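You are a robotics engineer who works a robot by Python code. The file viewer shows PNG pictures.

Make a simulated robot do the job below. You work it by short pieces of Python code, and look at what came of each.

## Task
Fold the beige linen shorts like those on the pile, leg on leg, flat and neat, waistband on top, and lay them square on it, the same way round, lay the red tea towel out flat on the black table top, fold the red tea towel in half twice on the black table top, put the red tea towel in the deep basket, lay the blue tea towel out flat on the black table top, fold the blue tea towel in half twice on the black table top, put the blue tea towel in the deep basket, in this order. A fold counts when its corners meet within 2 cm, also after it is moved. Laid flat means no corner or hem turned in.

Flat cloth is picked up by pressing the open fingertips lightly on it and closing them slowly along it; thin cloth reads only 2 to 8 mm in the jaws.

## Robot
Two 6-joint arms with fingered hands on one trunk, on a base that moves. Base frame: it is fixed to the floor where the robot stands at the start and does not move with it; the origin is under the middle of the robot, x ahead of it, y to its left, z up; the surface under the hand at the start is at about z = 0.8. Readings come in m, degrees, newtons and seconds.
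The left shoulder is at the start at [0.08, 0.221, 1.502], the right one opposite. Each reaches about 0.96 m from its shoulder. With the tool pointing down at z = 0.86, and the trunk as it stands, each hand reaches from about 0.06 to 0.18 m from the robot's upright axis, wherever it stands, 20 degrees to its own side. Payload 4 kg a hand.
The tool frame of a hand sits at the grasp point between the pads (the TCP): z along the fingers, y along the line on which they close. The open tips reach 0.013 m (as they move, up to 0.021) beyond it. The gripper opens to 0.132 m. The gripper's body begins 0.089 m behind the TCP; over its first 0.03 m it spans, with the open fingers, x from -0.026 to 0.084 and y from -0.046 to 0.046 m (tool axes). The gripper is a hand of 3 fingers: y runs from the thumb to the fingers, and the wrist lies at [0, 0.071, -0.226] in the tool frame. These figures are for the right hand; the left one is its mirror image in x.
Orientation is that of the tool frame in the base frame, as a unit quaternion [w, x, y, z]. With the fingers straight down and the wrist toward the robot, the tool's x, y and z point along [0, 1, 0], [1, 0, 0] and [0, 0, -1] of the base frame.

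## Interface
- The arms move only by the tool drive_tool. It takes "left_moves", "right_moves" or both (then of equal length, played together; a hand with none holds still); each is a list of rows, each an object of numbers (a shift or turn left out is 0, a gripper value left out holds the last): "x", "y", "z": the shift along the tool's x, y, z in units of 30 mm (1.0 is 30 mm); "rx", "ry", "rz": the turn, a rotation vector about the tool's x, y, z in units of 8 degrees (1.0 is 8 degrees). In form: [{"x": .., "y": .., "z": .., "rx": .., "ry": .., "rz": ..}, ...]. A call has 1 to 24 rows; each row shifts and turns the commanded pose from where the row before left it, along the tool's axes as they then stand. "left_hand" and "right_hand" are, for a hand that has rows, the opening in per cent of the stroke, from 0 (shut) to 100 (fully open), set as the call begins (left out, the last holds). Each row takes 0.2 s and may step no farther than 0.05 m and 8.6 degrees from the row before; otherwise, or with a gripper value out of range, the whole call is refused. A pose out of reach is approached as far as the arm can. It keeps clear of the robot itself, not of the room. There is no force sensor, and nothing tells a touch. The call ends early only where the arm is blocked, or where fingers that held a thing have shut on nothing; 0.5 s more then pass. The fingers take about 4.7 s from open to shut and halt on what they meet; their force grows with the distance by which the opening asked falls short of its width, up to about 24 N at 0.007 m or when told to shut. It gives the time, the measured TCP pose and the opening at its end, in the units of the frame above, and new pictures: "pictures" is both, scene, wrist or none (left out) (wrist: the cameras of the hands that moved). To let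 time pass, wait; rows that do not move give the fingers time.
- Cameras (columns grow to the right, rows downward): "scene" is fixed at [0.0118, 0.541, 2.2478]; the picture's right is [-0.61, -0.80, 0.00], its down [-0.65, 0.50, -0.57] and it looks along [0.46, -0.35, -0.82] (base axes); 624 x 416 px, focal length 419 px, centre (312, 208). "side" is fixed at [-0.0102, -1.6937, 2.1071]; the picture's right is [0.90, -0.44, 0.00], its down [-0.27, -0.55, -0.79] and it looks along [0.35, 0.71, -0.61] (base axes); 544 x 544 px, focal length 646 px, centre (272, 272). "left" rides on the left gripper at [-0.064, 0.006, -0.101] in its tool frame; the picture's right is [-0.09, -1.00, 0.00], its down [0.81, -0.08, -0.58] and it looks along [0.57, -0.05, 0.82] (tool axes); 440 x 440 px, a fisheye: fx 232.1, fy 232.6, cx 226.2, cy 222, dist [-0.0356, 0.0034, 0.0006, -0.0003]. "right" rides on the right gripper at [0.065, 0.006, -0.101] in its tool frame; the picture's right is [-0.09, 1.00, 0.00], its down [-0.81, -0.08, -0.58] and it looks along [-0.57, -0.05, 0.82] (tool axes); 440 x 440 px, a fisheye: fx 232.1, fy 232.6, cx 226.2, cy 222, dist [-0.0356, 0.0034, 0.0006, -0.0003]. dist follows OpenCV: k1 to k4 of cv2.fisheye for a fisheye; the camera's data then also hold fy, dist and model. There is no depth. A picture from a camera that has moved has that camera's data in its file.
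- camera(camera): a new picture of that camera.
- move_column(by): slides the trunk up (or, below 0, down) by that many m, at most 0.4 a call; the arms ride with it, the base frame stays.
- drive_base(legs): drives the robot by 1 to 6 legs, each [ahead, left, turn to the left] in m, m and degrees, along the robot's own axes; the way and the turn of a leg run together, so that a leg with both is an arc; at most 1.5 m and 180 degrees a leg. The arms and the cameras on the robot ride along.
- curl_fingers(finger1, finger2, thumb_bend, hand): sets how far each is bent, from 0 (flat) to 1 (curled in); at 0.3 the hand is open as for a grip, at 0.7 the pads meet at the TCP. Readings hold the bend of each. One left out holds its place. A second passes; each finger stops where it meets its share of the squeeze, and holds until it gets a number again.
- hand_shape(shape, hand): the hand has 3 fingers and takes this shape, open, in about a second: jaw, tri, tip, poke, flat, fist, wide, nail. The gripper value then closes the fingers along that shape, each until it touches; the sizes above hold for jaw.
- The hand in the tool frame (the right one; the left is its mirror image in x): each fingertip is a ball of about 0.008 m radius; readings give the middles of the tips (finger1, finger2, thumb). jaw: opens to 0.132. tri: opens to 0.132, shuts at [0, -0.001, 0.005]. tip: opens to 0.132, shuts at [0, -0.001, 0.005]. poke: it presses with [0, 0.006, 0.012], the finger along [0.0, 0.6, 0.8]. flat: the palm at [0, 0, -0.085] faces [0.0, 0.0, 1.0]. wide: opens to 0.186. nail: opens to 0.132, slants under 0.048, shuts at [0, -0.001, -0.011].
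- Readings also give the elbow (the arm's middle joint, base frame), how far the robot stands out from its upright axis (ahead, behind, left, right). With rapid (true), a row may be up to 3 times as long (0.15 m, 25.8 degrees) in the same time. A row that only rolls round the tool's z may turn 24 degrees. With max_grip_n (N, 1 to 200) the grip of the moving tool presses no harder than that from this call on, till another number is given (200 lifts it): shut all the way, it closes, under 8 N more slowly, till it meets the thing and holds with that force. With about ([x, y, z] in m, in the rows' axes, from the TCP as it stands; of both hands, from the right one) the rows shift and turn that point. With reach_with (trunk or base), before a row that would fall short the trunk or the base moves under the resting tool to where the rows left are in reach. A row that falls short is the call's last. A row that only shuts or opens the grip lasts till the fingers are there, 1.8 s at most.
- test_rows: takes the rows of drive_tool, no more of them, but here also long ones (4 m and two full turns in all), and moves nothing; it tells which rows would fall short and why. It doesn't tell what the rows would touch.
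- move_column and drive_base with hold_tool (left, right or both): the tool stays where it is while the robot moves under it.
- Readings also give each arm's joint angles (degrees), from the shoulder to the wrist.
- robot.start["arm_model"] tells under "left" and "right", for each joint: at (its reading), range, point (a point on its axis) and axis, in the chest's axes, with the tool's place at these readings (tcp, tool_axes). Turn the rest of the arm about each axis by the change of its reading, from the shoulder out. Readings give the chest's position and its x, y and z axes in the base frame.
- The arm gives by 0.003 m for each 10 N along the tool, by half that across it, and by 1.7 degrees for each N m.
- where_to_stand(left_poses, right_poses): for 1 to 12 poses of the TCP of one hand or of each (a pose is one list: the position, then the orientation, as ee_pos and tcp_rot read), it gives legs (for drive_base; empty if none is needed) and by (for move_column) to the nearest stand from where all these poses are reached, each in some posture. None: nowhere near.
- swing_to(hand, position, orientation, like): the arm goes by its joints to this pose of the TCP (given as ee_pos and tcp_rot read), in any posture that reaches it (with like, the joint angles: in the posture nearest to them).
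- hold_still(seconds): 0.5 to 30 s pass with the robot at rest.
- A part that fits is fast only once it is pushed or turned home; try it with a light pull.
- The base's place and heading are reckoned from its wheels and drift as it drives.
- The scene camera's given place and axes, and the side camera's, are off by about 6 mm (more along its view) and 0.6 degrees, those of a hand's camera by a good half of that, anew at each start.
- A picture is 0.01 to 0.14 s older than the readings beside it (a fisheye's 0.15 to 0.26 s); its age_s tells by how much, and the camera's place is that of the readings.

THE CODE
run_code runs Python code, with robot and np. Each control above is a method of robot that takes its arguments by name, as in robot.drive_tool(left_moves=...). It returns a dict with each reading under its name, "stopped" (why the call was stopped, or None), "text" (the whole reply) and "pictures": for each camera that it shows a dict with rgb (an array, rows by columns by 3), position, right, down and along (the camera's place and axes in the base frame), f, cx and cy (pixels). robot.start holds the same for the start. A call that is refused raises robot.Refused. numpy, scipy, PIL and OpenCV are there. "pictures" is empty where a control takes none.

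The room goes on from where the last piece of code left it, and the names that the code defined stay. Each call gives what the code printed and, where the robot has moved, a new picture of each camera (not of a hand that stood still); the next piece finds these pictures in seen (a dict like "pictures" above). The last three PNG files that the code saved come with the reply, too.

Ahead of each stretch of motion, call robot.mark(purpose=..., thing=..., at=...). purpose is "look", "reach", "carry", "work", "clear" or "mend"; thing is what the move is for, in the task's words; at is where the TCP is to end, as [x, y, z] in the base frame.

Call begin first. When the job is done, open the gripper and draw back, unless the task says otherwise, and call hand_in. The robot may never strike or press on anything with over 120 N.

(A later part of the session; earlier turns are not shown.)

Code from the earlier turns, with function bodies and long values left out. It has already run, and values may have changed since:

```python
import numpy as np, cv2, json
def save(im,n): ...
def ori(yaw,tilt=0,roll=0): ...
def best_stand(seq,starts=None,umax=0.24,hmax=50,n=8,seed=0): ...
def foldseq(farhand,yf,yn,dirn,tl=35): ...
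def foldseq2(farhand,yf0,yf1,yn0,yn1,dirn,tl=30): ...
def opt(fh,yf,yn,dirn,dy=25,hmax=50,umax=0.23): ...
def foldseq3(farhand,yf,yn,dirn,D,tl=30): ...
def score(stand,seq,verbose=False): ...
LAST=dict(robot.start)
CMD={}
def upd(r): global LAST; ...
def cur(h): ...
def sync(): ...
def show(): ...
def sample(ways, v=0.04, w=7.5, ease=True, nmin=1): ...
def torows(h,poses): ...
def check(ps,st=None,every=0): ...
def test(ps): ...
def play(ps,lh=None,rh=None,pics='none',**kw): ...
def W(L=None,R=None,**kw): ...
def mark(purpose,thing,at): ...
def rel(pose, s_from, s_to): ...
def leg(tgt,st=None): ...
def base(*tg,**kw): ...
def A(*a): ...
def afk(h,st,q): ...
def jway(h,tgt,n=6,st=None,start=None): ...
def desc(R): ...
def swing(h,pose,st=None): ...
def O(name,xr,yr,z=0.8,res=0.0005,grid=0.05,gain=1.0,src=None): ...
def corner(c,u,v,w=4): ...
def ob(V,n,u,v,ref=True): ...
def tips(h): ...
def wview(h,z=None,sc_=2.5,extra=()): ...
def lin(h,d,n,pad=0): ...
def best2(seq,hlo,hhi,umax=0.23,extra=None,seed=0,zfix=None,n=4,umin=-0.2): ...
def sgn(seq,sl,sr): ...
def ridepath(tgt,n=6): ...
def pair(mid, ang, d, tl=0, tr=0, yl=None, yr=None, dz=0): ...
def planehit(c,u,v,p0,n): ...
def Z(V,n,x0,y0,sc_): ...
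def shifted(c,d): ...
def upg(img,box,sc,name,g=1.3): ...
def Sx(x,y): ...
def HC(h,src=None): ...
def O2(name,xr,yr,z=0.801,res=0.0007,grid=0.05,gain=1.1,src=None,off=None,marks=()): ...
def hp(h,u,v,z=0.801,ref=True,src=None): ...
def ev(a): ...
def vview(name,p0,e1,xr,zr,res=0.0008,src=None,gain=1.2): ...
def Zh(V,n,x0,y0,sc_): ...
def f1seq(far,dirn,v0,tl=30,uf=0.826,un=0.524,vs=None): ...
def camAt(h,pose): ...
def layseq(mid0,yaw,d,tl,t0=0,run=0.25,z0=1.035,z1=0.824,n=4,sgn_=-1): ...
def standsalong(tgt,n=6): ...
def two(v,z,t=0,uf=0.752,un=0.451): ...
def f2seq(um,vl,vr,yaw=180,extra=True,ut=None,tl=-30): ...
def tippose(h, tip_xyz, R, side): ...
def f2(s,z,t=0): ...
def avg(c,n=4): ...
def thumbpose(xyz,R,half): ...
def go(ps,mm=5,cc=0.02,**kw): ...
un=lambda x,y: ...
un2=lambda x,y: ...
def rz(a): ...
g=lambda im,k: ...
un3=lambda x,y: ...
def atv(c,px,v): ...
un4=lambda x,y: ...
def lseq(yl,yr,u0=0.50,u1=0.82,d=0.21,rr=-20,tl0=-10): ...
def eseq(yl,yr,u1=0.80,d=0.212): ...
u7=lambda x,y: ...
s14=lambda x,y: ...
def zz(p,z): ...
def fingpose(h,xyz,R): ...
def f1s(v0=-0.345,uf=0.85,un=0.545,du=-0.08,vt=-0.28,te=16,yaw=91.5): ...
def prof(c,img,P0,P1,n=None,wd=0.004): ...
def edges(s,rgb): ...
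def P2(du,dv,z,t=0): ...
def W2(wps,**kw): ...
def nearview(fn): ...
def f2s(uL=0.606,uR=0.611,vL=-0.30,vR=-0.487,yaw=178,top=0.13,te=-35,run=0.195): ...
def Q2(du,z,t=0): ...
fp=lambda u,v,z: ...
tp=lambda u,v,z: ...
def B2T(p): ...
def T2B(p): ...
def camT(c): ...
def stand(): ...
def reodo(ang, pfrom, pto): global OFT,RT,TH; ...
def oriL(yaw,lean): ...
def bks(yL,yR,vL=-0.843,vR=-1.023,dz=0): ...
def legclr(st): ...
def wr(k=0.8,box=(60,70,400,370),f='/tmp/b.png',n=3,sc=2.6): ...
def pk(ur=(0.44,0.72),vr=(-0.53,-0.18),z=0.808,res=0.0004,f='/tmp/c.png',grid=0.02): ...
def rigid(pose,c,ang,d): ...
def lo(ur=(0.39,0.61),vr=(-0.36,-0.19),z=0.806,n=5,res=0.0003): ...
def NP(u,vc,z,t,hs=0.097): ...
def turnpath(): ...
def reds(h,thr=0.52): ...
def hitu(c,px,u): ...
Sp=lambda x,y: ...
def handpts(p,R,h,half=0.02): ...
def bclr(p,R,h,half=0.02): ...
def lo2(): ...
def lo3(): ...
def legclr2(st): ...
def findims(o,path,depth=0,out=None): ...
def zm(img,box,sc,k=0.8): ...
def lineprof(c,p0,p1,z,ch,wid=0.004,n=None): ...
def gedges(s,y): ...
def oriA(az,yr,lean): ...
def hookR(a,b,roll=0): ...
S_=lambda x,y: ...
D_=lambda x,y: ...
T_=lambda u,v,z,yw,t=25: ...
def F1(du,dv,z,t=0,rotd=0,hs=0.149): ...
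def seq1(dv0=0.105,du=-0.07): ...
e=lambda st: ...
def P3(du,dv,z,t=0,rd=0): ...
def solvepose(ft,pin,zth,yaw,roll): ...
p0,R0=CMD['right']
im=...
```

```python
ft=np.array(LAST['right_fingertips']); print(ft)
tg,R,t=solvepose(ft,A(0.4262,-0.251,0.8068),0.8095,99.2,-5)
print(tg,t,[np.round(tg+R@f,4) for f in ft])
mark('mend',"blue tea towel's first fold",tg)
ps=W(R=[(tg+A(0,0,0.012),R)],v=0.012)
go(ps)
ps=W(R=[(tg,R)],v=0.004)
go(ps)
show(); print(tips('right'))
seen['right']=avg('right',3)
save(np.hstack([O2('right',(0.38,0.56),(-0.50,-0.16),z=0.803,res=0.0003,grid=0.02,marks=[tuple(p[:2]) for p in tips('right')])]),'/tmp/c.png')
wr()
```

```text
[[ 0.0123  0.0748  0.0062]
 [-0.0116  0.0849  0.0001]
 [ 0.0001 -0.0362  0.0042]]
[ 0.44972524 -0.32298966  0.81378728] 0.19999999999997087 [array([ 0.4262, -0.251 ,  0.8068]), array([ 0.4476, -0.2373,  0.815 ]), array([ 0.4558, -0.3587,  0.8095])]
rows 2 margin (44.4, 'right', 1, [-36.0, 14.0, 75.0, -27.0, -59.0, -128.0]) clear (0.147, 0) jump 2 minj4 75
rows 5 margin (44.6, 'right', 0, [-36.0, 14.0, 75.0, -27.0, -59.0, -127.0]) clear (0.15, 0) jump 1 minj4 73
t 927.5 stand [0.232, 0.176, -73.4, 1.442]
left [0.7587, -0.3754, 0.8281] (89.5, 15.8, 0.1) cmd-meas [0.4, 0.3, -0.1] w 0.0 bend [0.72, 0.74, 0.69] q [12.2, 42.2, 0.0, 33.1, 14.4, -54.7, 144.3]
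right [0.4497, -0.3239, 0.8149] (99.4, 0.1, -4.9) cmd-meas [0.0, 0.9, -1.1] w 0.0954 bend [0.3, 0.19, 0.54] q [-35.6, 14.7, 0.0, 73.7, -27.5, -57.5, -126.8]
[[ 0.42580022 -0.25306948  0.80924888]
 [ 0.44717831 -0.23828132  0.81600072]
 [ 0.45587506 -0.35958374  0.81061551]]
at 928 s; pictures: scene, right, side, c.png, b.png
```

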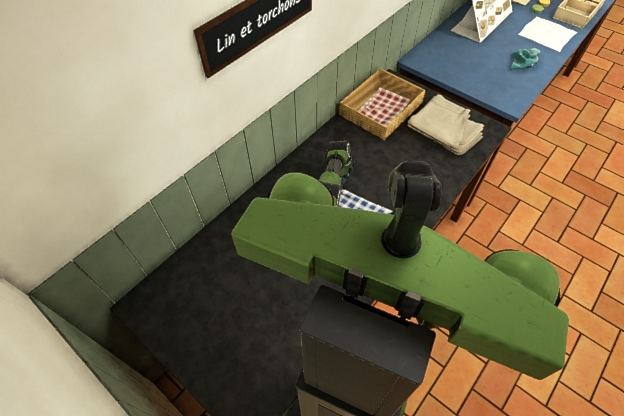

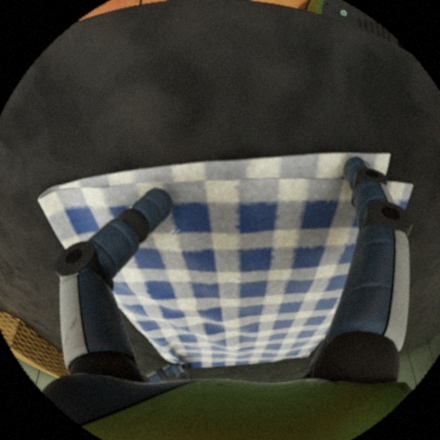

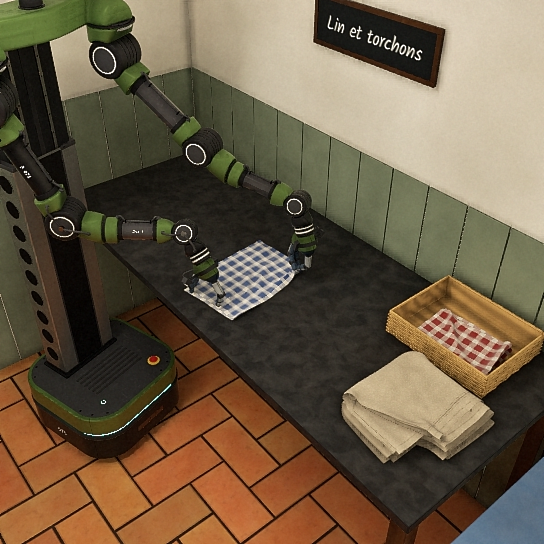

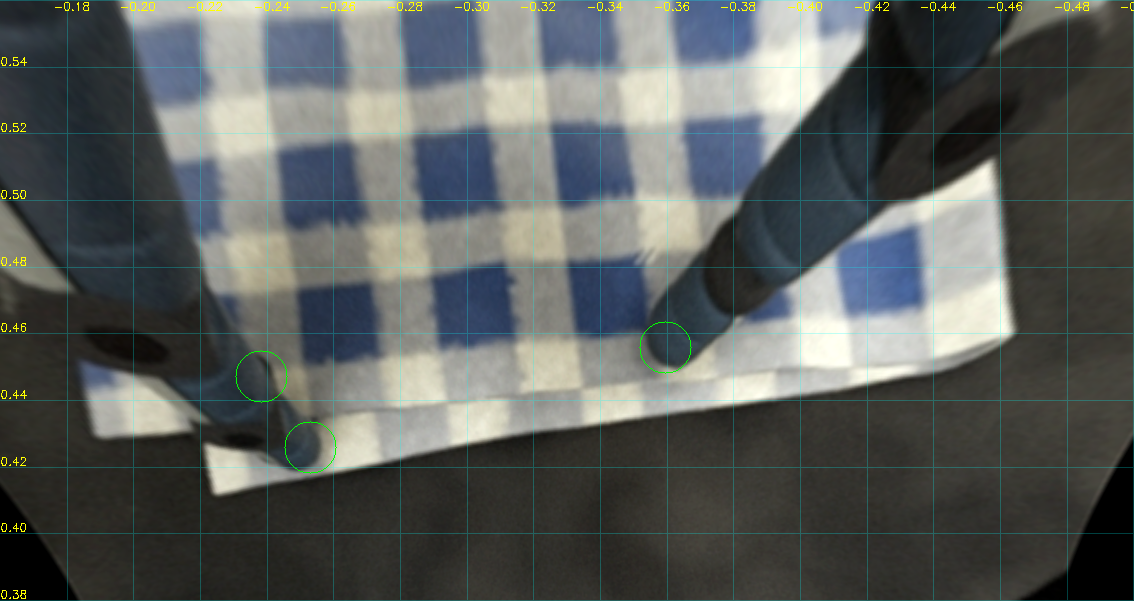

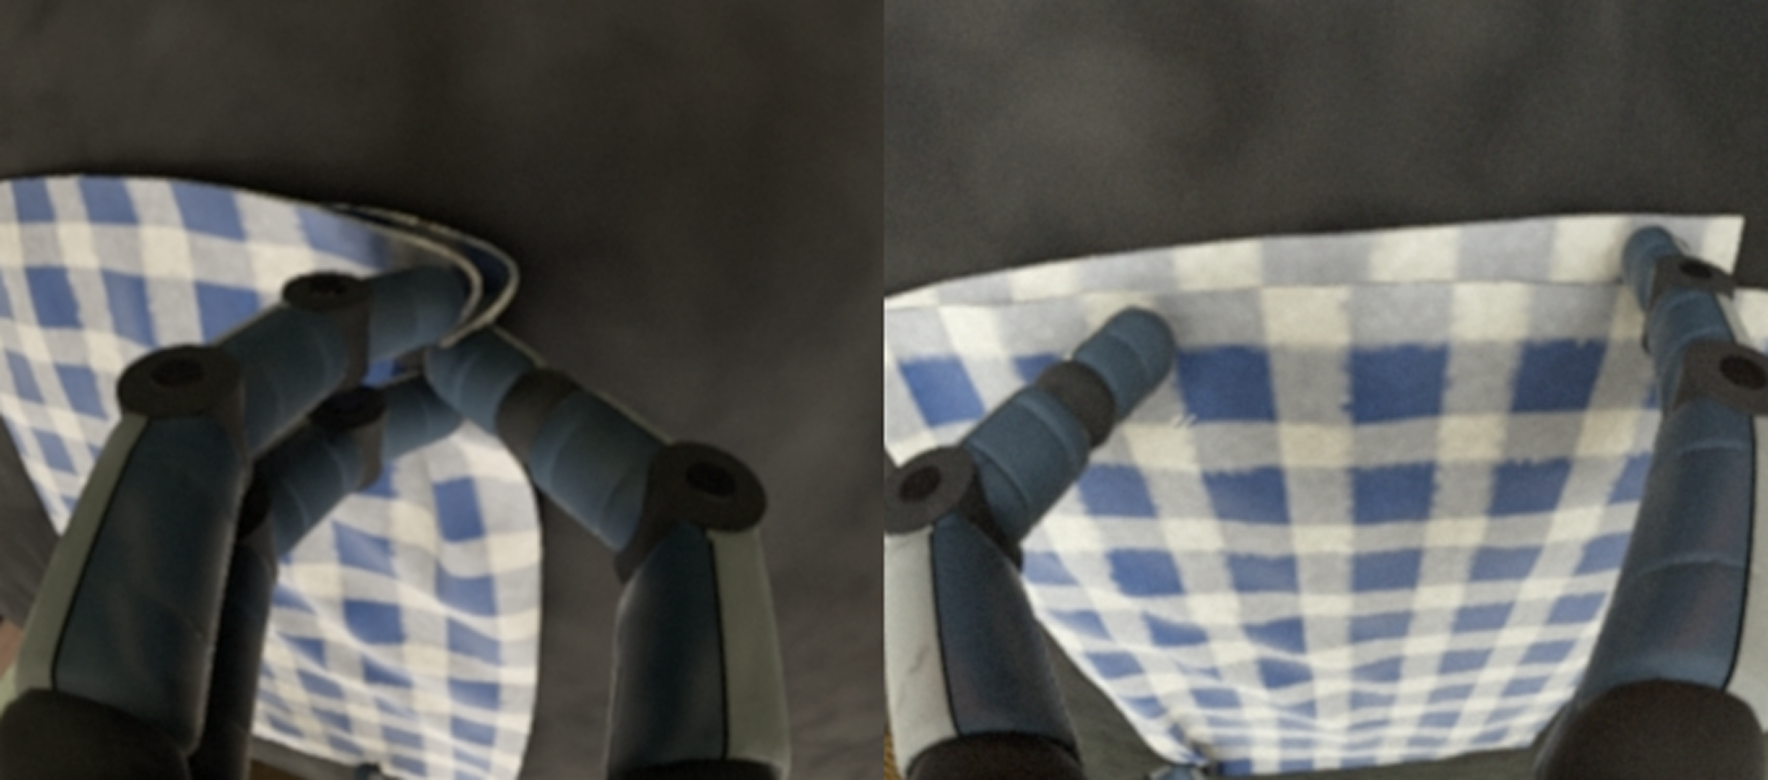

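```python
def rv(f='/tmp/c.png',ur=(0.38,0.56),vr=(-0.52,-0.16),z=0.803,res=0.0003):
    seen['right']=avg('right',3)
    im=O2('right',ur,vr,z=z,res=res,grid=0.02,marks=[tuple(p[:2]) for p in tips('right')]); save(im,f); return im
r=upd(robot.curl_fingers(thumb_bend=0.46,hand='right'))
show(); print(tips('right'))
_=rv()
```

```text
t 928.4 stand [0.232, 0.176, -73.4, 1.442]
left [0.7588, -0.3754, 0.8281] (89.5, 15.8, 0.1) cmd-meas [0.3, 0.3, -0.1] w 0.0 bend [0.72, 0.74, 0.69] q [12.2, 42.3, 0.0, 33.0, 14.4, -54.7, 144.3]
right [0.45, -0.3237, 0.8147] (99.4, 0.3, -4.9) cmd-meas [-0.3, 0.7, -0.9] w 0.1064 bend [0.3, 0.19, 0.48] q [-35.6, 14.7, 0.0, 73.6, -27.4, -57.4, -126.9]
[[ 0.42612412 -0.25279392  0.80919179]
 [ 0.44750137 -0.23801748  0.81597192]
 [ 0.45797165 -0.37046945  0.81018494]]
at 928 s; pictures: scene, right, side, c.png
```

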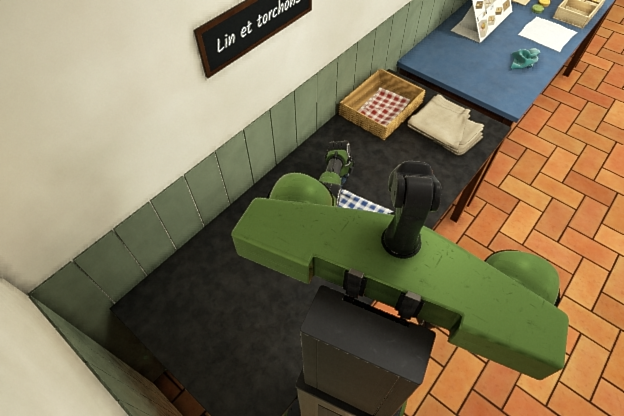

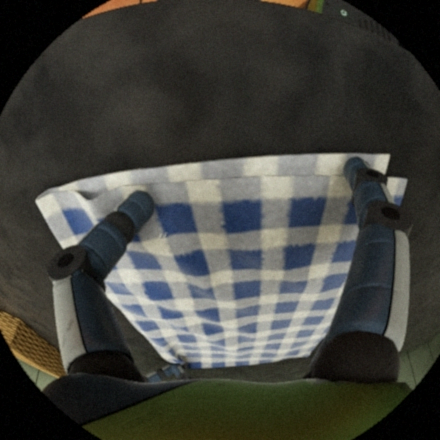

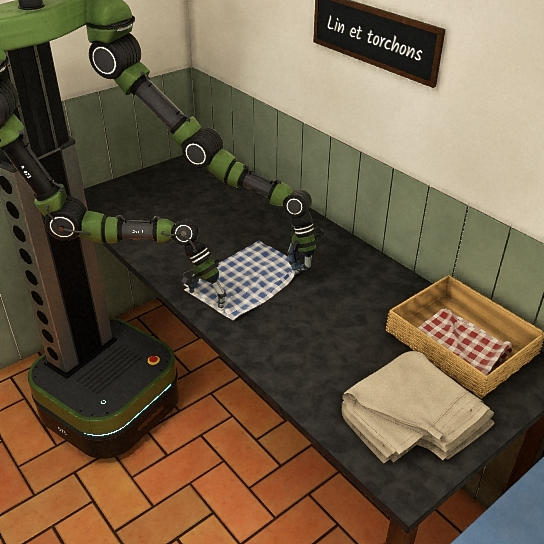

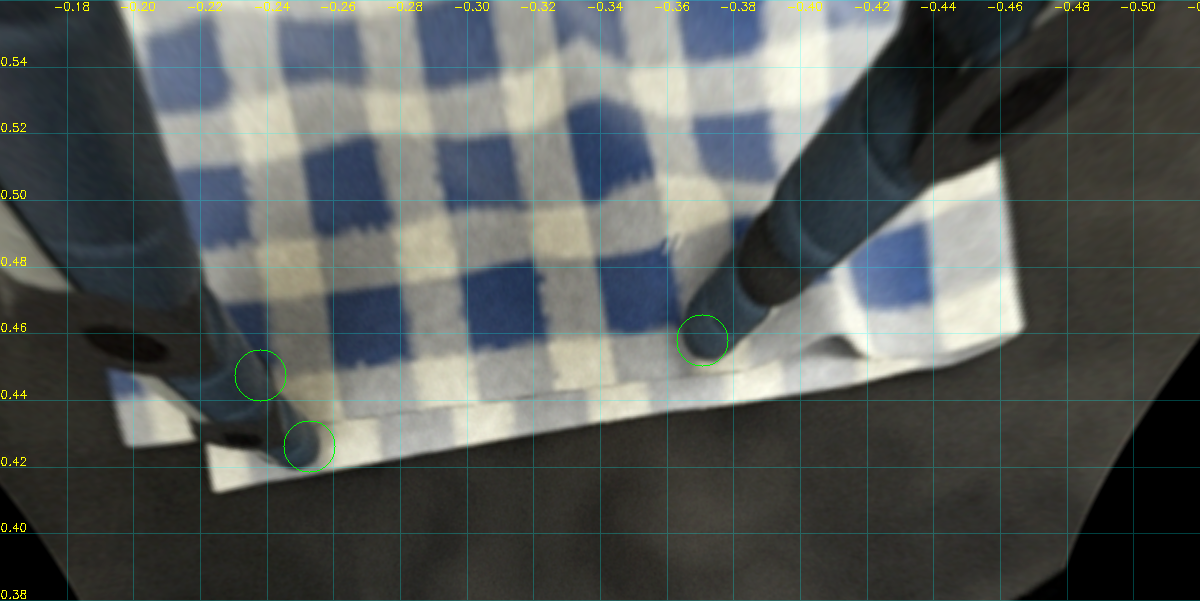

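```python
r=upd(robot.curl_fingers(thumb_bend=0.28,hand='right'))
r=upd(robot.hold_still(seconds=0.6))
show(); print(tips('right'))
_=rv()
seen['side']=avg('side',3)
save(O2('side',(0.36,0.86),(-0.55,-0.10),z=0.804,res=0.0006,grid=0.05),'/tmp/a.png')
```

```text
t 930.5 stand [0.232, 0.176, -73.4, 1.442]
left [0.7589, -0.3755, 0.8281] (89.5, 15.8, 0.1) cmd-meas [0.2, 0.4, -0.1] w 0.0 bend [0.72, 0.74, 0.69] q [12.2, 42.3, 0.0, 33.0, 14.4, -54.7, 144.3]
right [0.4505, -0.3237, 0.8151] (99.5, 0.0, -4.9) cmd-meas [-0.8, 0.7, -1.3] w 0.1347 bend [0.3, 0.19, 0.28] q [-35.7, 14.6, 0.0, 73.7, -27.6, -57.4, -126.7]
[[ 0.4268388  -0.25265223  0.80832903]
 [ 0.44784326 -0.23807084  0.81602226]
 [ 0.46292489 -0.39706877  0.81065649]]
at 931 s; pictures: scene, right, side, c.png, a.png
```

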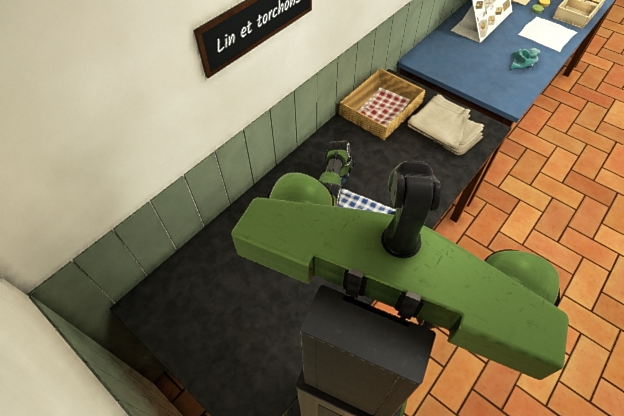

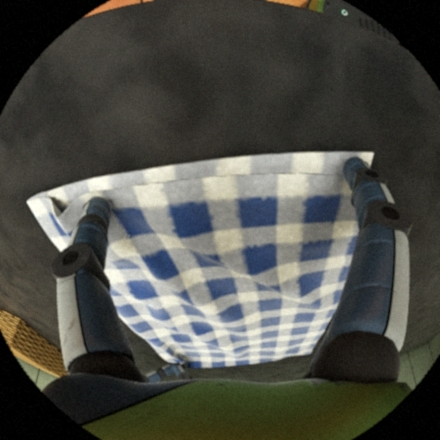

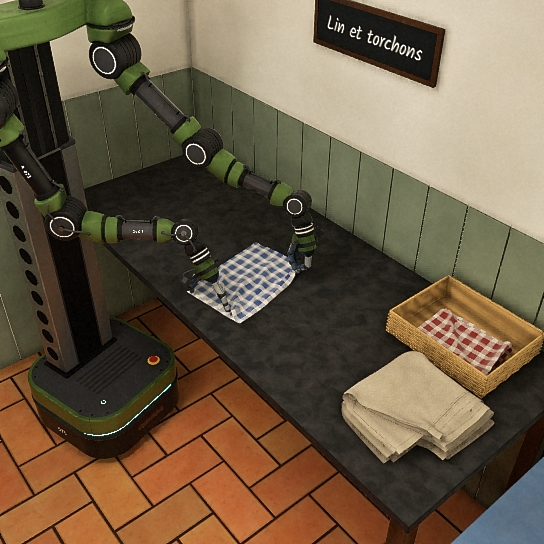

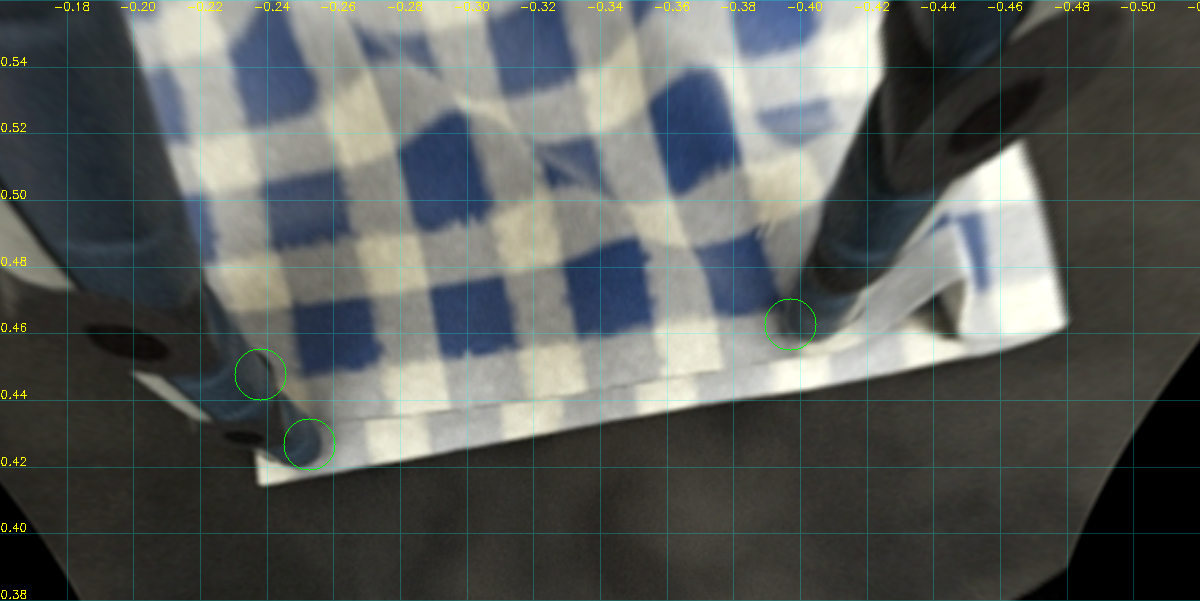

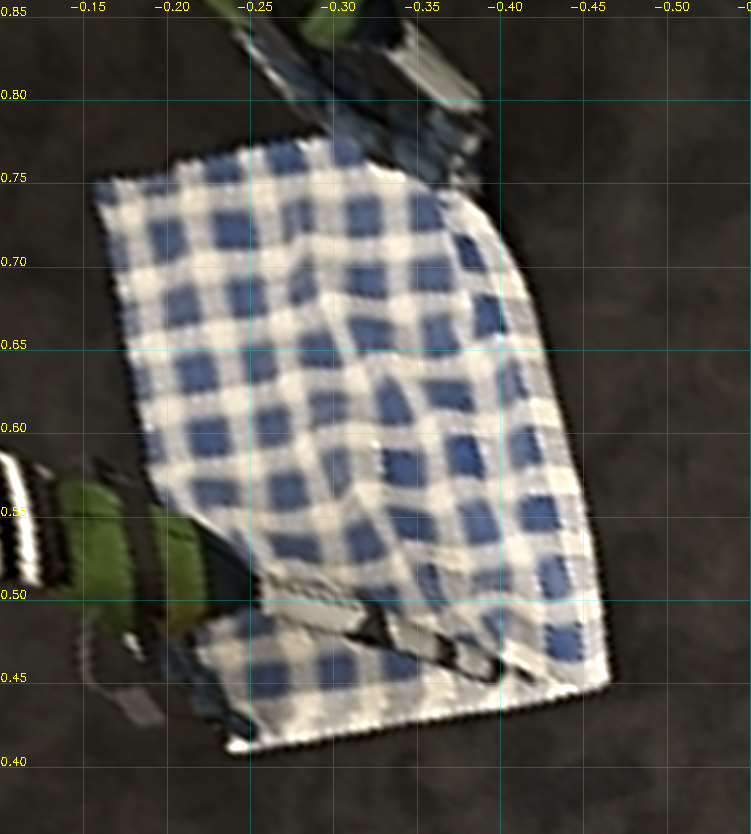

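```python
p,R=CMD['right']
go(W(R=[(p+A(0,0,0.012),R)],v=0.006))
r=upd(robot.curl_fingers(thumb_bend=0.50,hand='right'))
r=upd(robot.hold_still(seconds=0.5))
show(); print(tips('right'))
_=rv()
wr()
```

```text
rows 4 margin (44.4, 'right', 3, [-36.0, 14.0, 75.0, -27.0, -59.0, -128.0]) clear (0.149, 3) jump 1 minj4 73
t 933.8 stand [0.232, 0.176, -73.4, 1.442]
left [0.7589, -0.3756, 0.828] (89.5, 15.8, 0.1) cmd-meas [0.1, 0.5, 0.0] w 0.0 bend [0.72, 0.74, 0.69] q [12.2, 42.2, 0.0, 33.2, 14.4, -54.8, 144.3]
right [0.4494, -0.324, 0.8251] (99.4, 0.1, -4.9) cmd-meas [0.3, 1.0, 0.7] w 0.1082 bend [0.3, 0.19, 0.42] q [-35.6, 14.4, 0.0, 75.8, -26.9, -59.1, -127.9]
[[ 0.42583685 -0.25287438  0.81847852]
 [ 0.44686938 -0.23834888  0.82620072]
 [ 0.45768331 -0.37227137  0.81937983]]
at 934 s; pictures: scene, right, side, c.png, b.png
```

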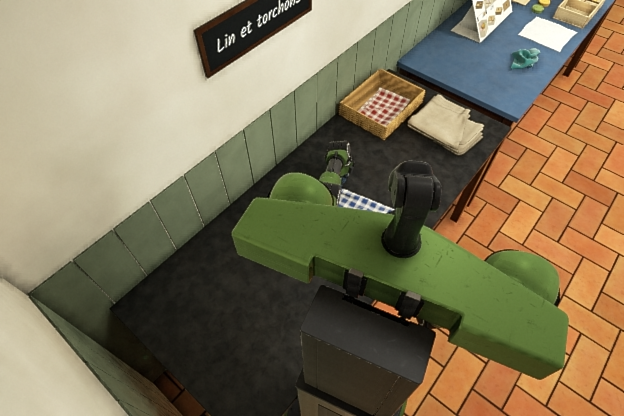

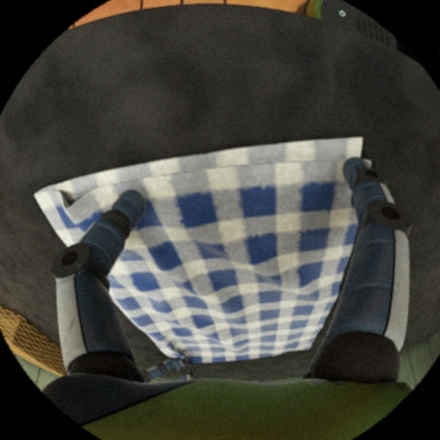

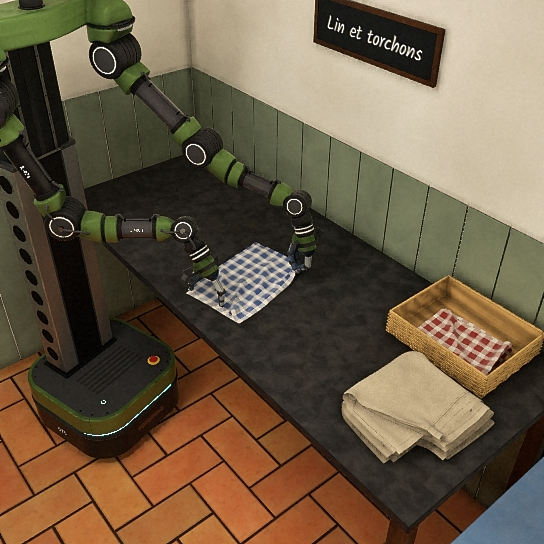

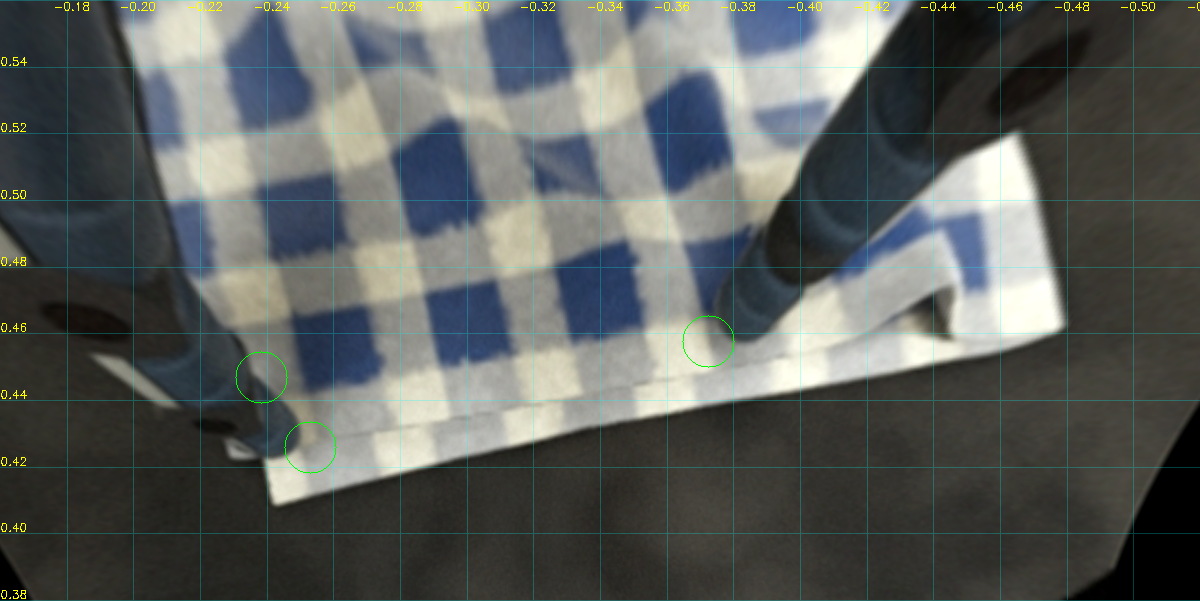

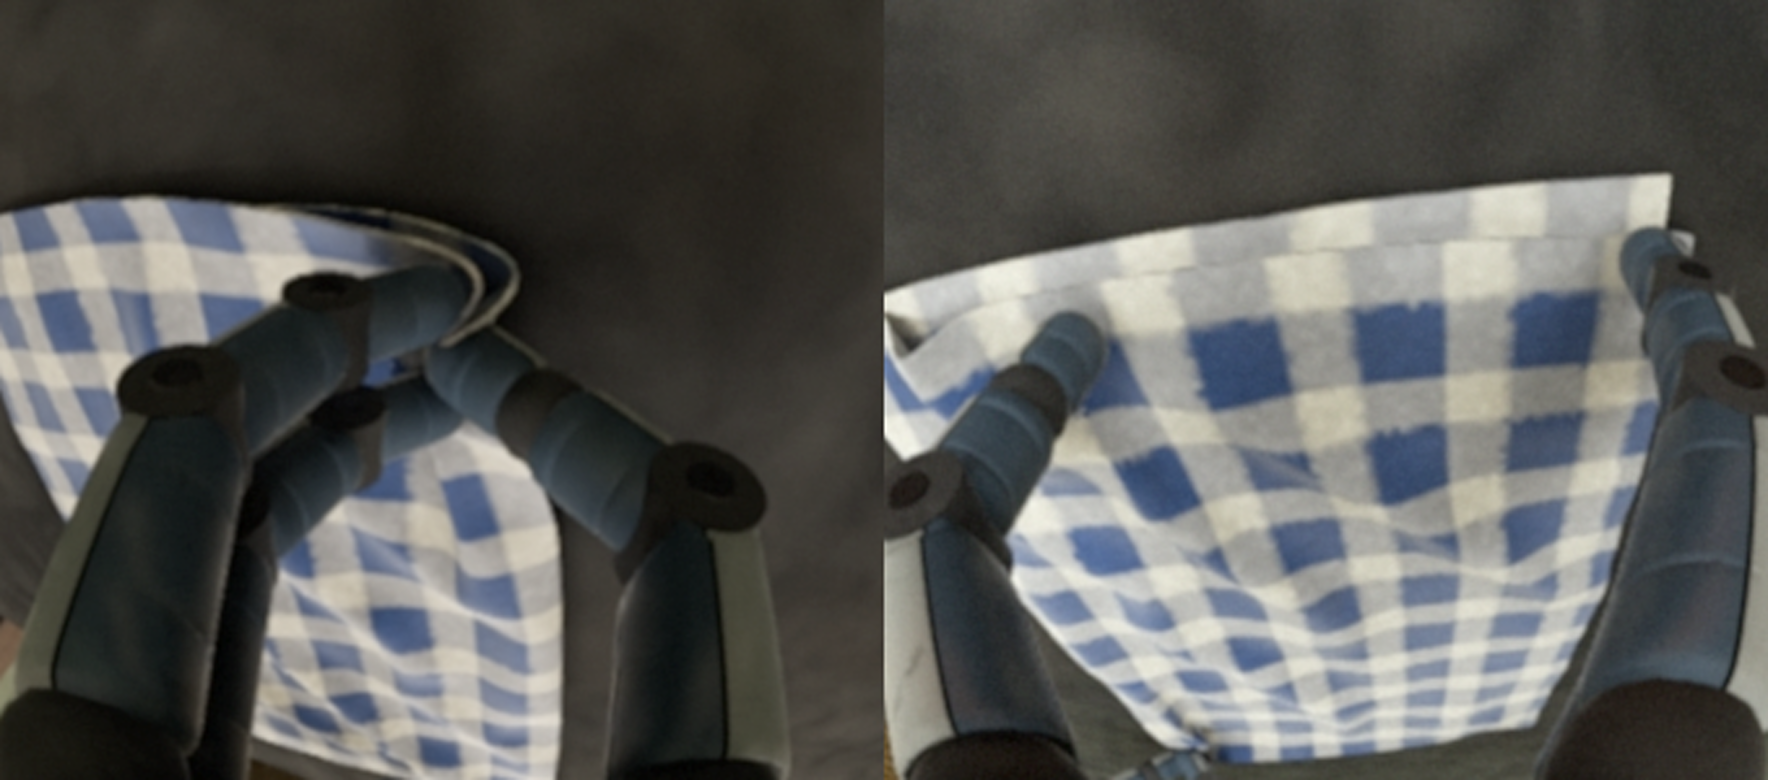

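```python
ft=np.array(LAST['right_fingertips']); print(ft)
PIN=A(0.4235,-0.2655,0.8068)
tg,R,t=solvepose(ft,PIN,0.8097,102.8,-5)
print(tg,t,[np.round(tg+R@f,4) for f in ft])
mark('mend',"blue tea towel's first fold",tg)
go(W(R=[(tg+A(0,0,0.010),R)],v=0.01))
go(W(R=[(tg,R)],v=0.004))
show(); print(tips('right'))
_=rv('/tmp/a.png')
```

```text
[[ 0.0121  0.074   0.0058]
 [-0.0116  0.0849  0.0001]
 [ 0.0002 -0.049   0.0056]]
[ 0.45113332 -0.33500245  0.81466505] -0.8000000000000256 [array([ 0.4235, -0.2655,  0.8068]), array([ 0.4436, -0.2496,  0.8144]), array([ 0.4623, -0.3828,  0.8098])]
rows 2 margin (40.0, 'right', 1, [-34.0, 15.0, 74.0, -25.0, -55.0, -132.0]) clear (0.153, 0) jump 2 minj4 74
rows 5 margin (40.1, 'right', 0, [-34.0, 15.0, 74.0, -25.0, -55.0, -132.0]) clear (0.157, 0) jump 1 minj4 72
t 935.9 stand [0.232, 0.176, -73.4, 1.442]
left [0.7589, -0.3754, 0.828] (89.5, 15.8, 0.1) cmd-meas [0.2, 0.3, 0.0] w 0.0 bend [0.72, 0.74, 0.69] q [12.2, 42.2, 0.0, 33.2, 14.4, -54.8, 144.3]
right [0.4512, -0.336, 0.8159] (103.0, -1.0, -5.0) cmd-meas [-0.1, 1.0, -1.2] w 0.1022 bend [0.29, 0.19, 0.5] q [-34.4, 15.1, 0.0, 73.0, -25.8, -54.3, -131.2]
[[ 0.42352823 -0.26598259  0.80836309]
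 [ 0.44356926 -0.25061172  0.8154018 ]
 [ 0.46085808 -0.37668816  0.81290405]]
at 936 s; pictures: scene, right, side, a.png
```

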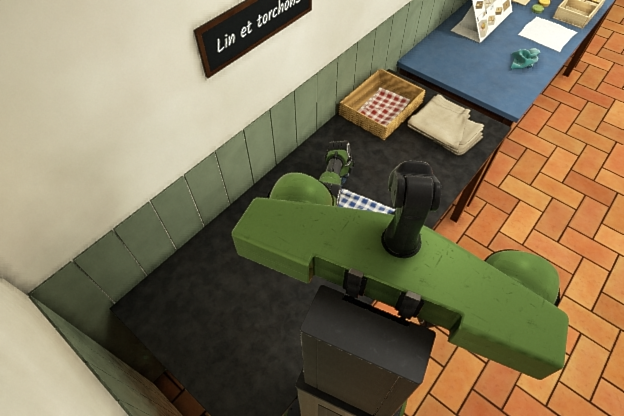

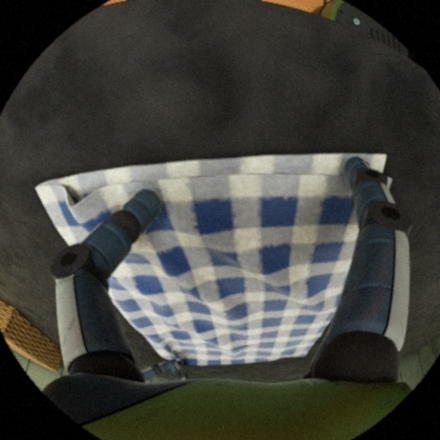

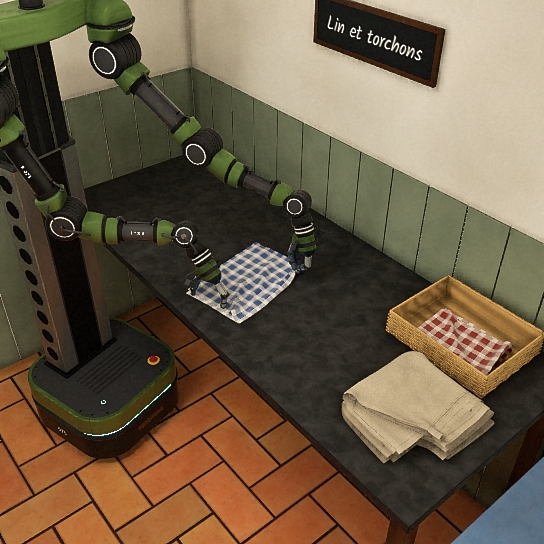

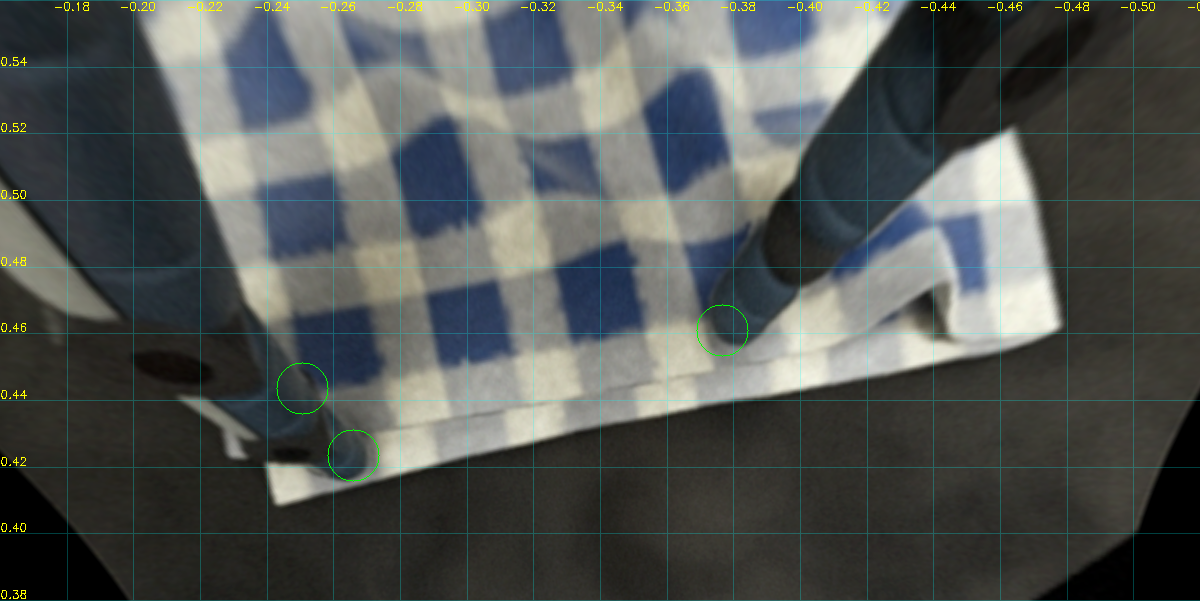

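```python
ft=np.array(LAST['right_fingertips']); print(ft)
ft[0]=A(0.0121,0.074,0.0058)
PIN=A(0.4240,-0.2712,0.8068)
tg,R,t=solvepose(ft,PIN,0.8095,103.2,-5)
print(tg,t,[np.round(tg+R@f,4) for f in ft])
p0,R0=CMD['right']
go(W(R=[(p0+A(0,0,0.005),R0),(tg+A(0,0,0.005),R),(tg,R)],v=0.004))
show(); print(tips('right'))
_=rv('/tmp/a.png')
```

```text
[[ 0.0119  0.0745  0.0053]
 [-0.0116  0.0849  0.0001]
 [ 0.     -0.0418  0.0037]]
[ 0.45214664 -0.34063052  0.81337416] 0.19999999999997087 [array([ 0.424 , -0.2712,  0.8068]), array([ 0.444 , -0.2553,  0.8146]), array([ 0.462 , -0.3812,  0.8095])]
rows 6 margin (39.1, 'right', 3, [-34.0, 16.0, 71.0, -24.0, -54.0, -133.0]) clear (0.159, 1) jump 1 minj4 70
t 937.3 stand [0.232, 0.176, -73.4, 1.442]
left [0.7589, -0.3755, 0.8282] (89.5, 15.8, 0.1) cmd-meas [0.2, 0.4, -0.2] w 0.0 bend [0.72, 0.74, 0.69] q [12.2, 42.2, 0.0, 33.2, 14.4, -54.8, 144.3]
right [0.4523, -0.3409, 0.8151] (103.4, 0.0, -5.2) cmd-meas [-0.2, 0.3, -1.7] w 0.1021 bend [0.29, 0.19, 0.5] q [-33.6, 16.2, 0.0, 71.5, -24.1, -54.0, -132.9]
[[ 0.42400881 -0.27104545  0.8087769 ]
 [ 0.44391001 -0.25562861  0.81610585]
 [ 0.46229454 -0.38148648  0.81139248]]
at 937 s; pictures: scene, right, side, a.png
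```

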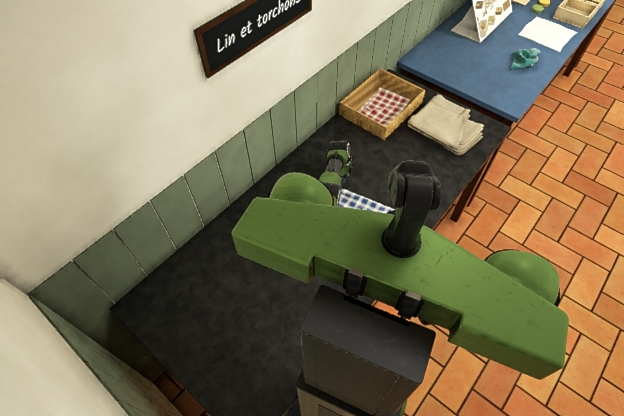

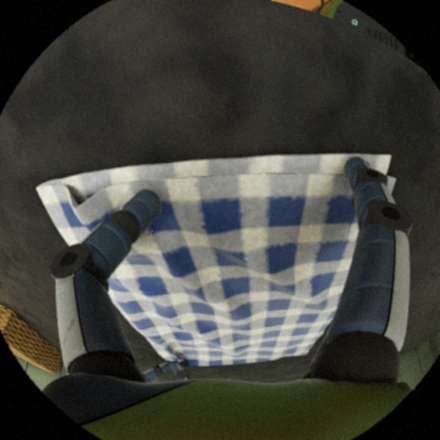

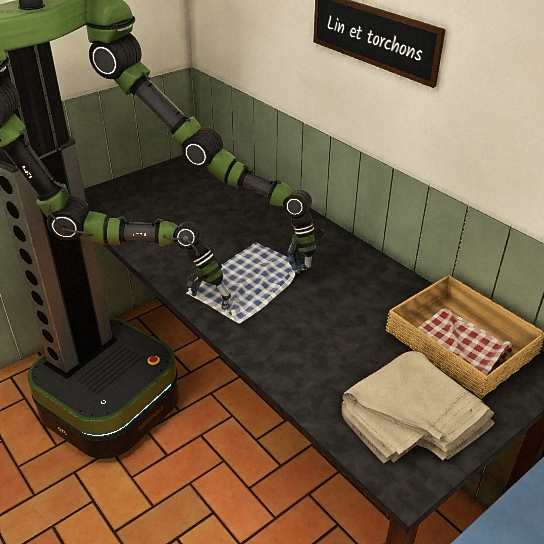

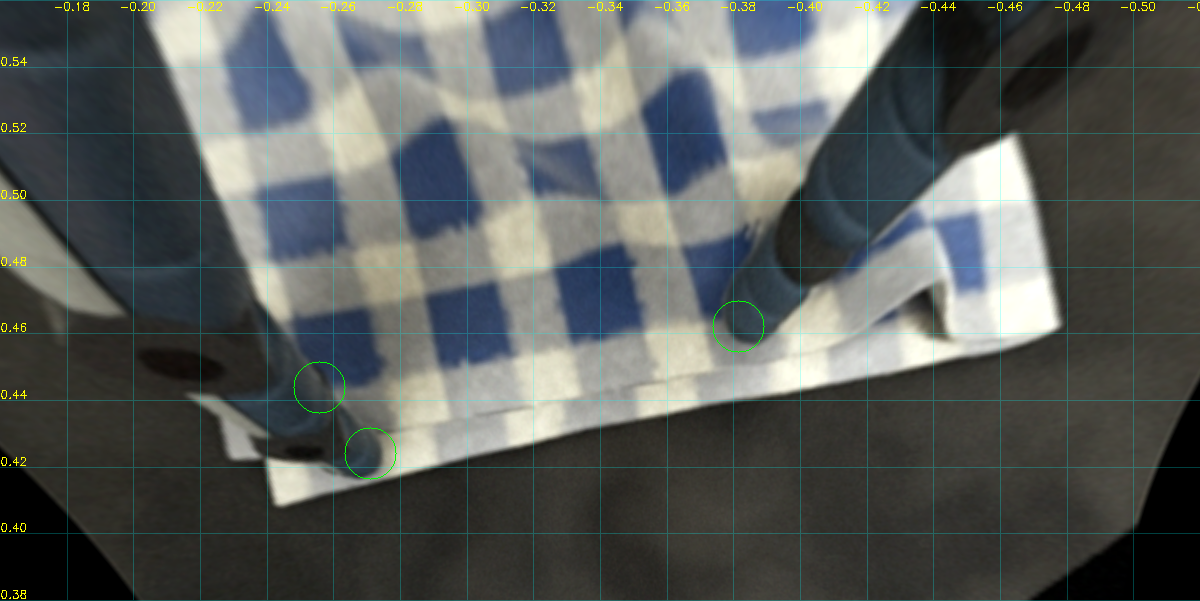

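```python
r=upd(robot.curl_fingers(thumb_bend=0.40,hand='right'))
r=upd(robot.hold_still(seconds=0.6))
show(); print(tips('right'))
_=rv('/tmp/a.png')
```

```text
t 938.7 stand [0.232, 0.176, -73.4, 1.442]
left [0.7589, -0.3754, 0.8281] (89.5, 15.8, 0.1) cmd-meas [0.2, 0.3, -0.1] w 0.0 bend [0.72, 0.74, 0.69] q [12.2, 42.2, 0.0, 33.1, 14.4, -54.7, 144.3]
right [0.4524, -0.341, 0.8151] (103.4, 0.0, -5.2) cmd-meas [-0.2, 0.4, -1.7] w 0.1173 bend [0.29, 0.19, 0.4] q [-33.6, 16.3, 0.0, 71.4, -24.1, -53.9, -132.9]
[[ 0.42409762 -0.27115551  0.8087769 ]
 [ 0.44399882 -0.25573867  0.81610585]
 [ 0.46626047 -0.39629801  0.81061484]]
at 939 s; pictures: scene, right, side, a.png
```

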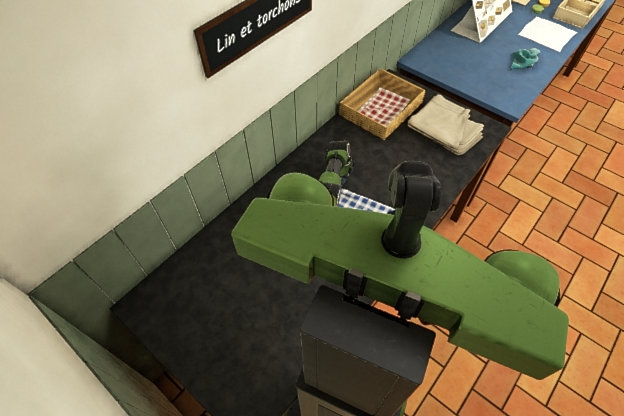

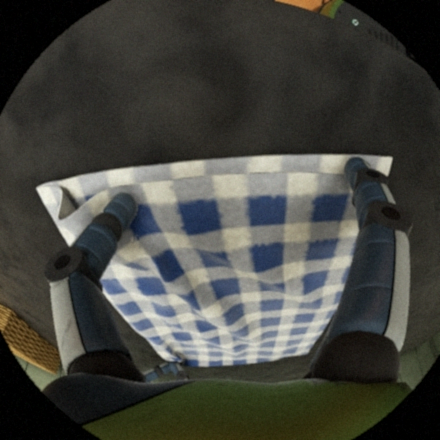

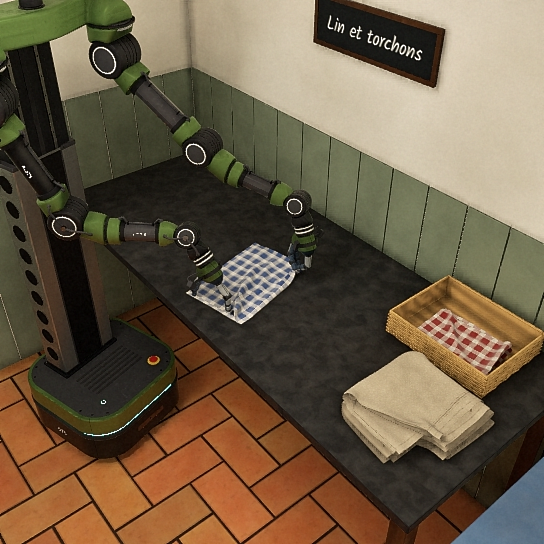

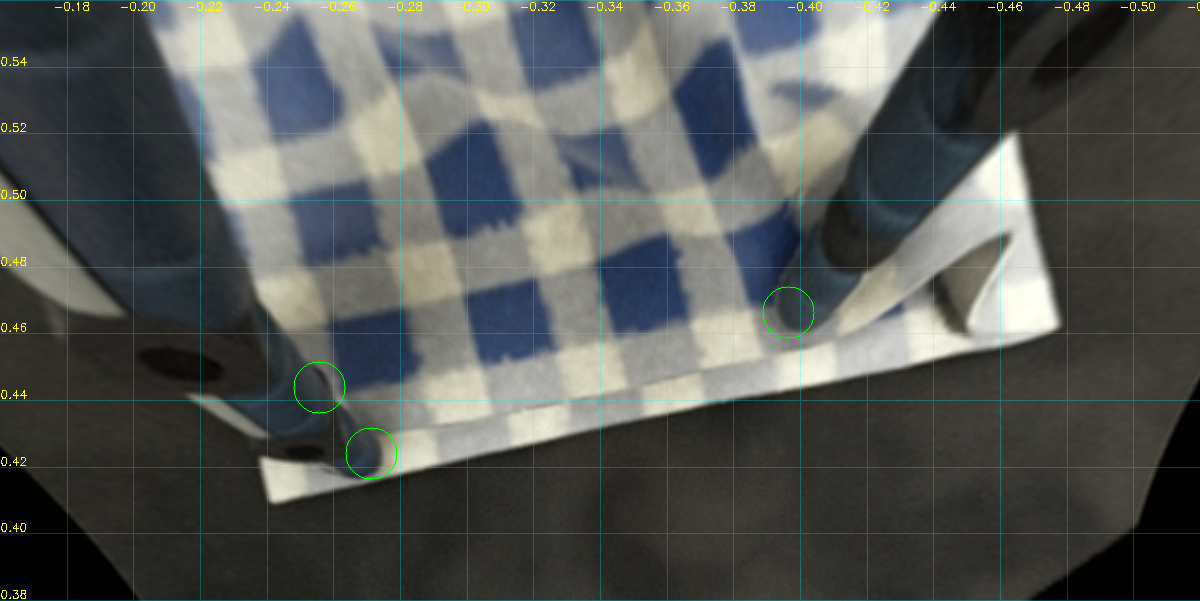

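```python
c=tips('right')[0].copy()
p0,R0=CMD['right']
def rz(a):
    a=np.radians(a); return np.array([[np.cos(a),-np.sin(a),0],[np.sin(a),np.cos(a),0],[0,0,1]])
wp=[(c+rz(a)@(p0-c),rz(a)@R0) for a in (-1.2,-2.4,-3.6,-4.8,-6.0)]
go(W(R=wp,v=0.01))
show(); print(tips('right'))
_=rv('/tmp/a.png')
```

```text
rows 1 margin (46.0, 'right', 0, [-34.0, 16.0, 70.0, -27.0, -56.0, -126.0]) clear (0.162, 0) jump 0 minj4 70
t 939.5 stand [0.232, 0.176, -73.4, 1.442]
left [0.7589, -0.3755, 0.8281] (89.5, 15.8, 0.1) cmd-meas [0.2, 0.4, -0.1] w 0.0 bend [0.72, 0.74, 0.69] q [12.2, 42.2, 0.0, 33.1, 14.4, -54.7, 144.3]
right [0.4455, -0.344, 0.815] (97.5, -0.0, -5.2) cmd-meas [-0.8, 0.8, -1.6] w 0.1178 bend [0.29, 0.19, 0.4] q [-33.6, 16.2, 0.0, 71.5, -27.6, -56.5, -126.4]
[[ 0.4245769  -0.27161171  0.80859315]
 [ 0.44596391 -0.25831518  0.81589028]
 [ 0.4536712  -0.40082615  0.80968041]]
at 940 s; pictures: scene, right, side, a.png
```

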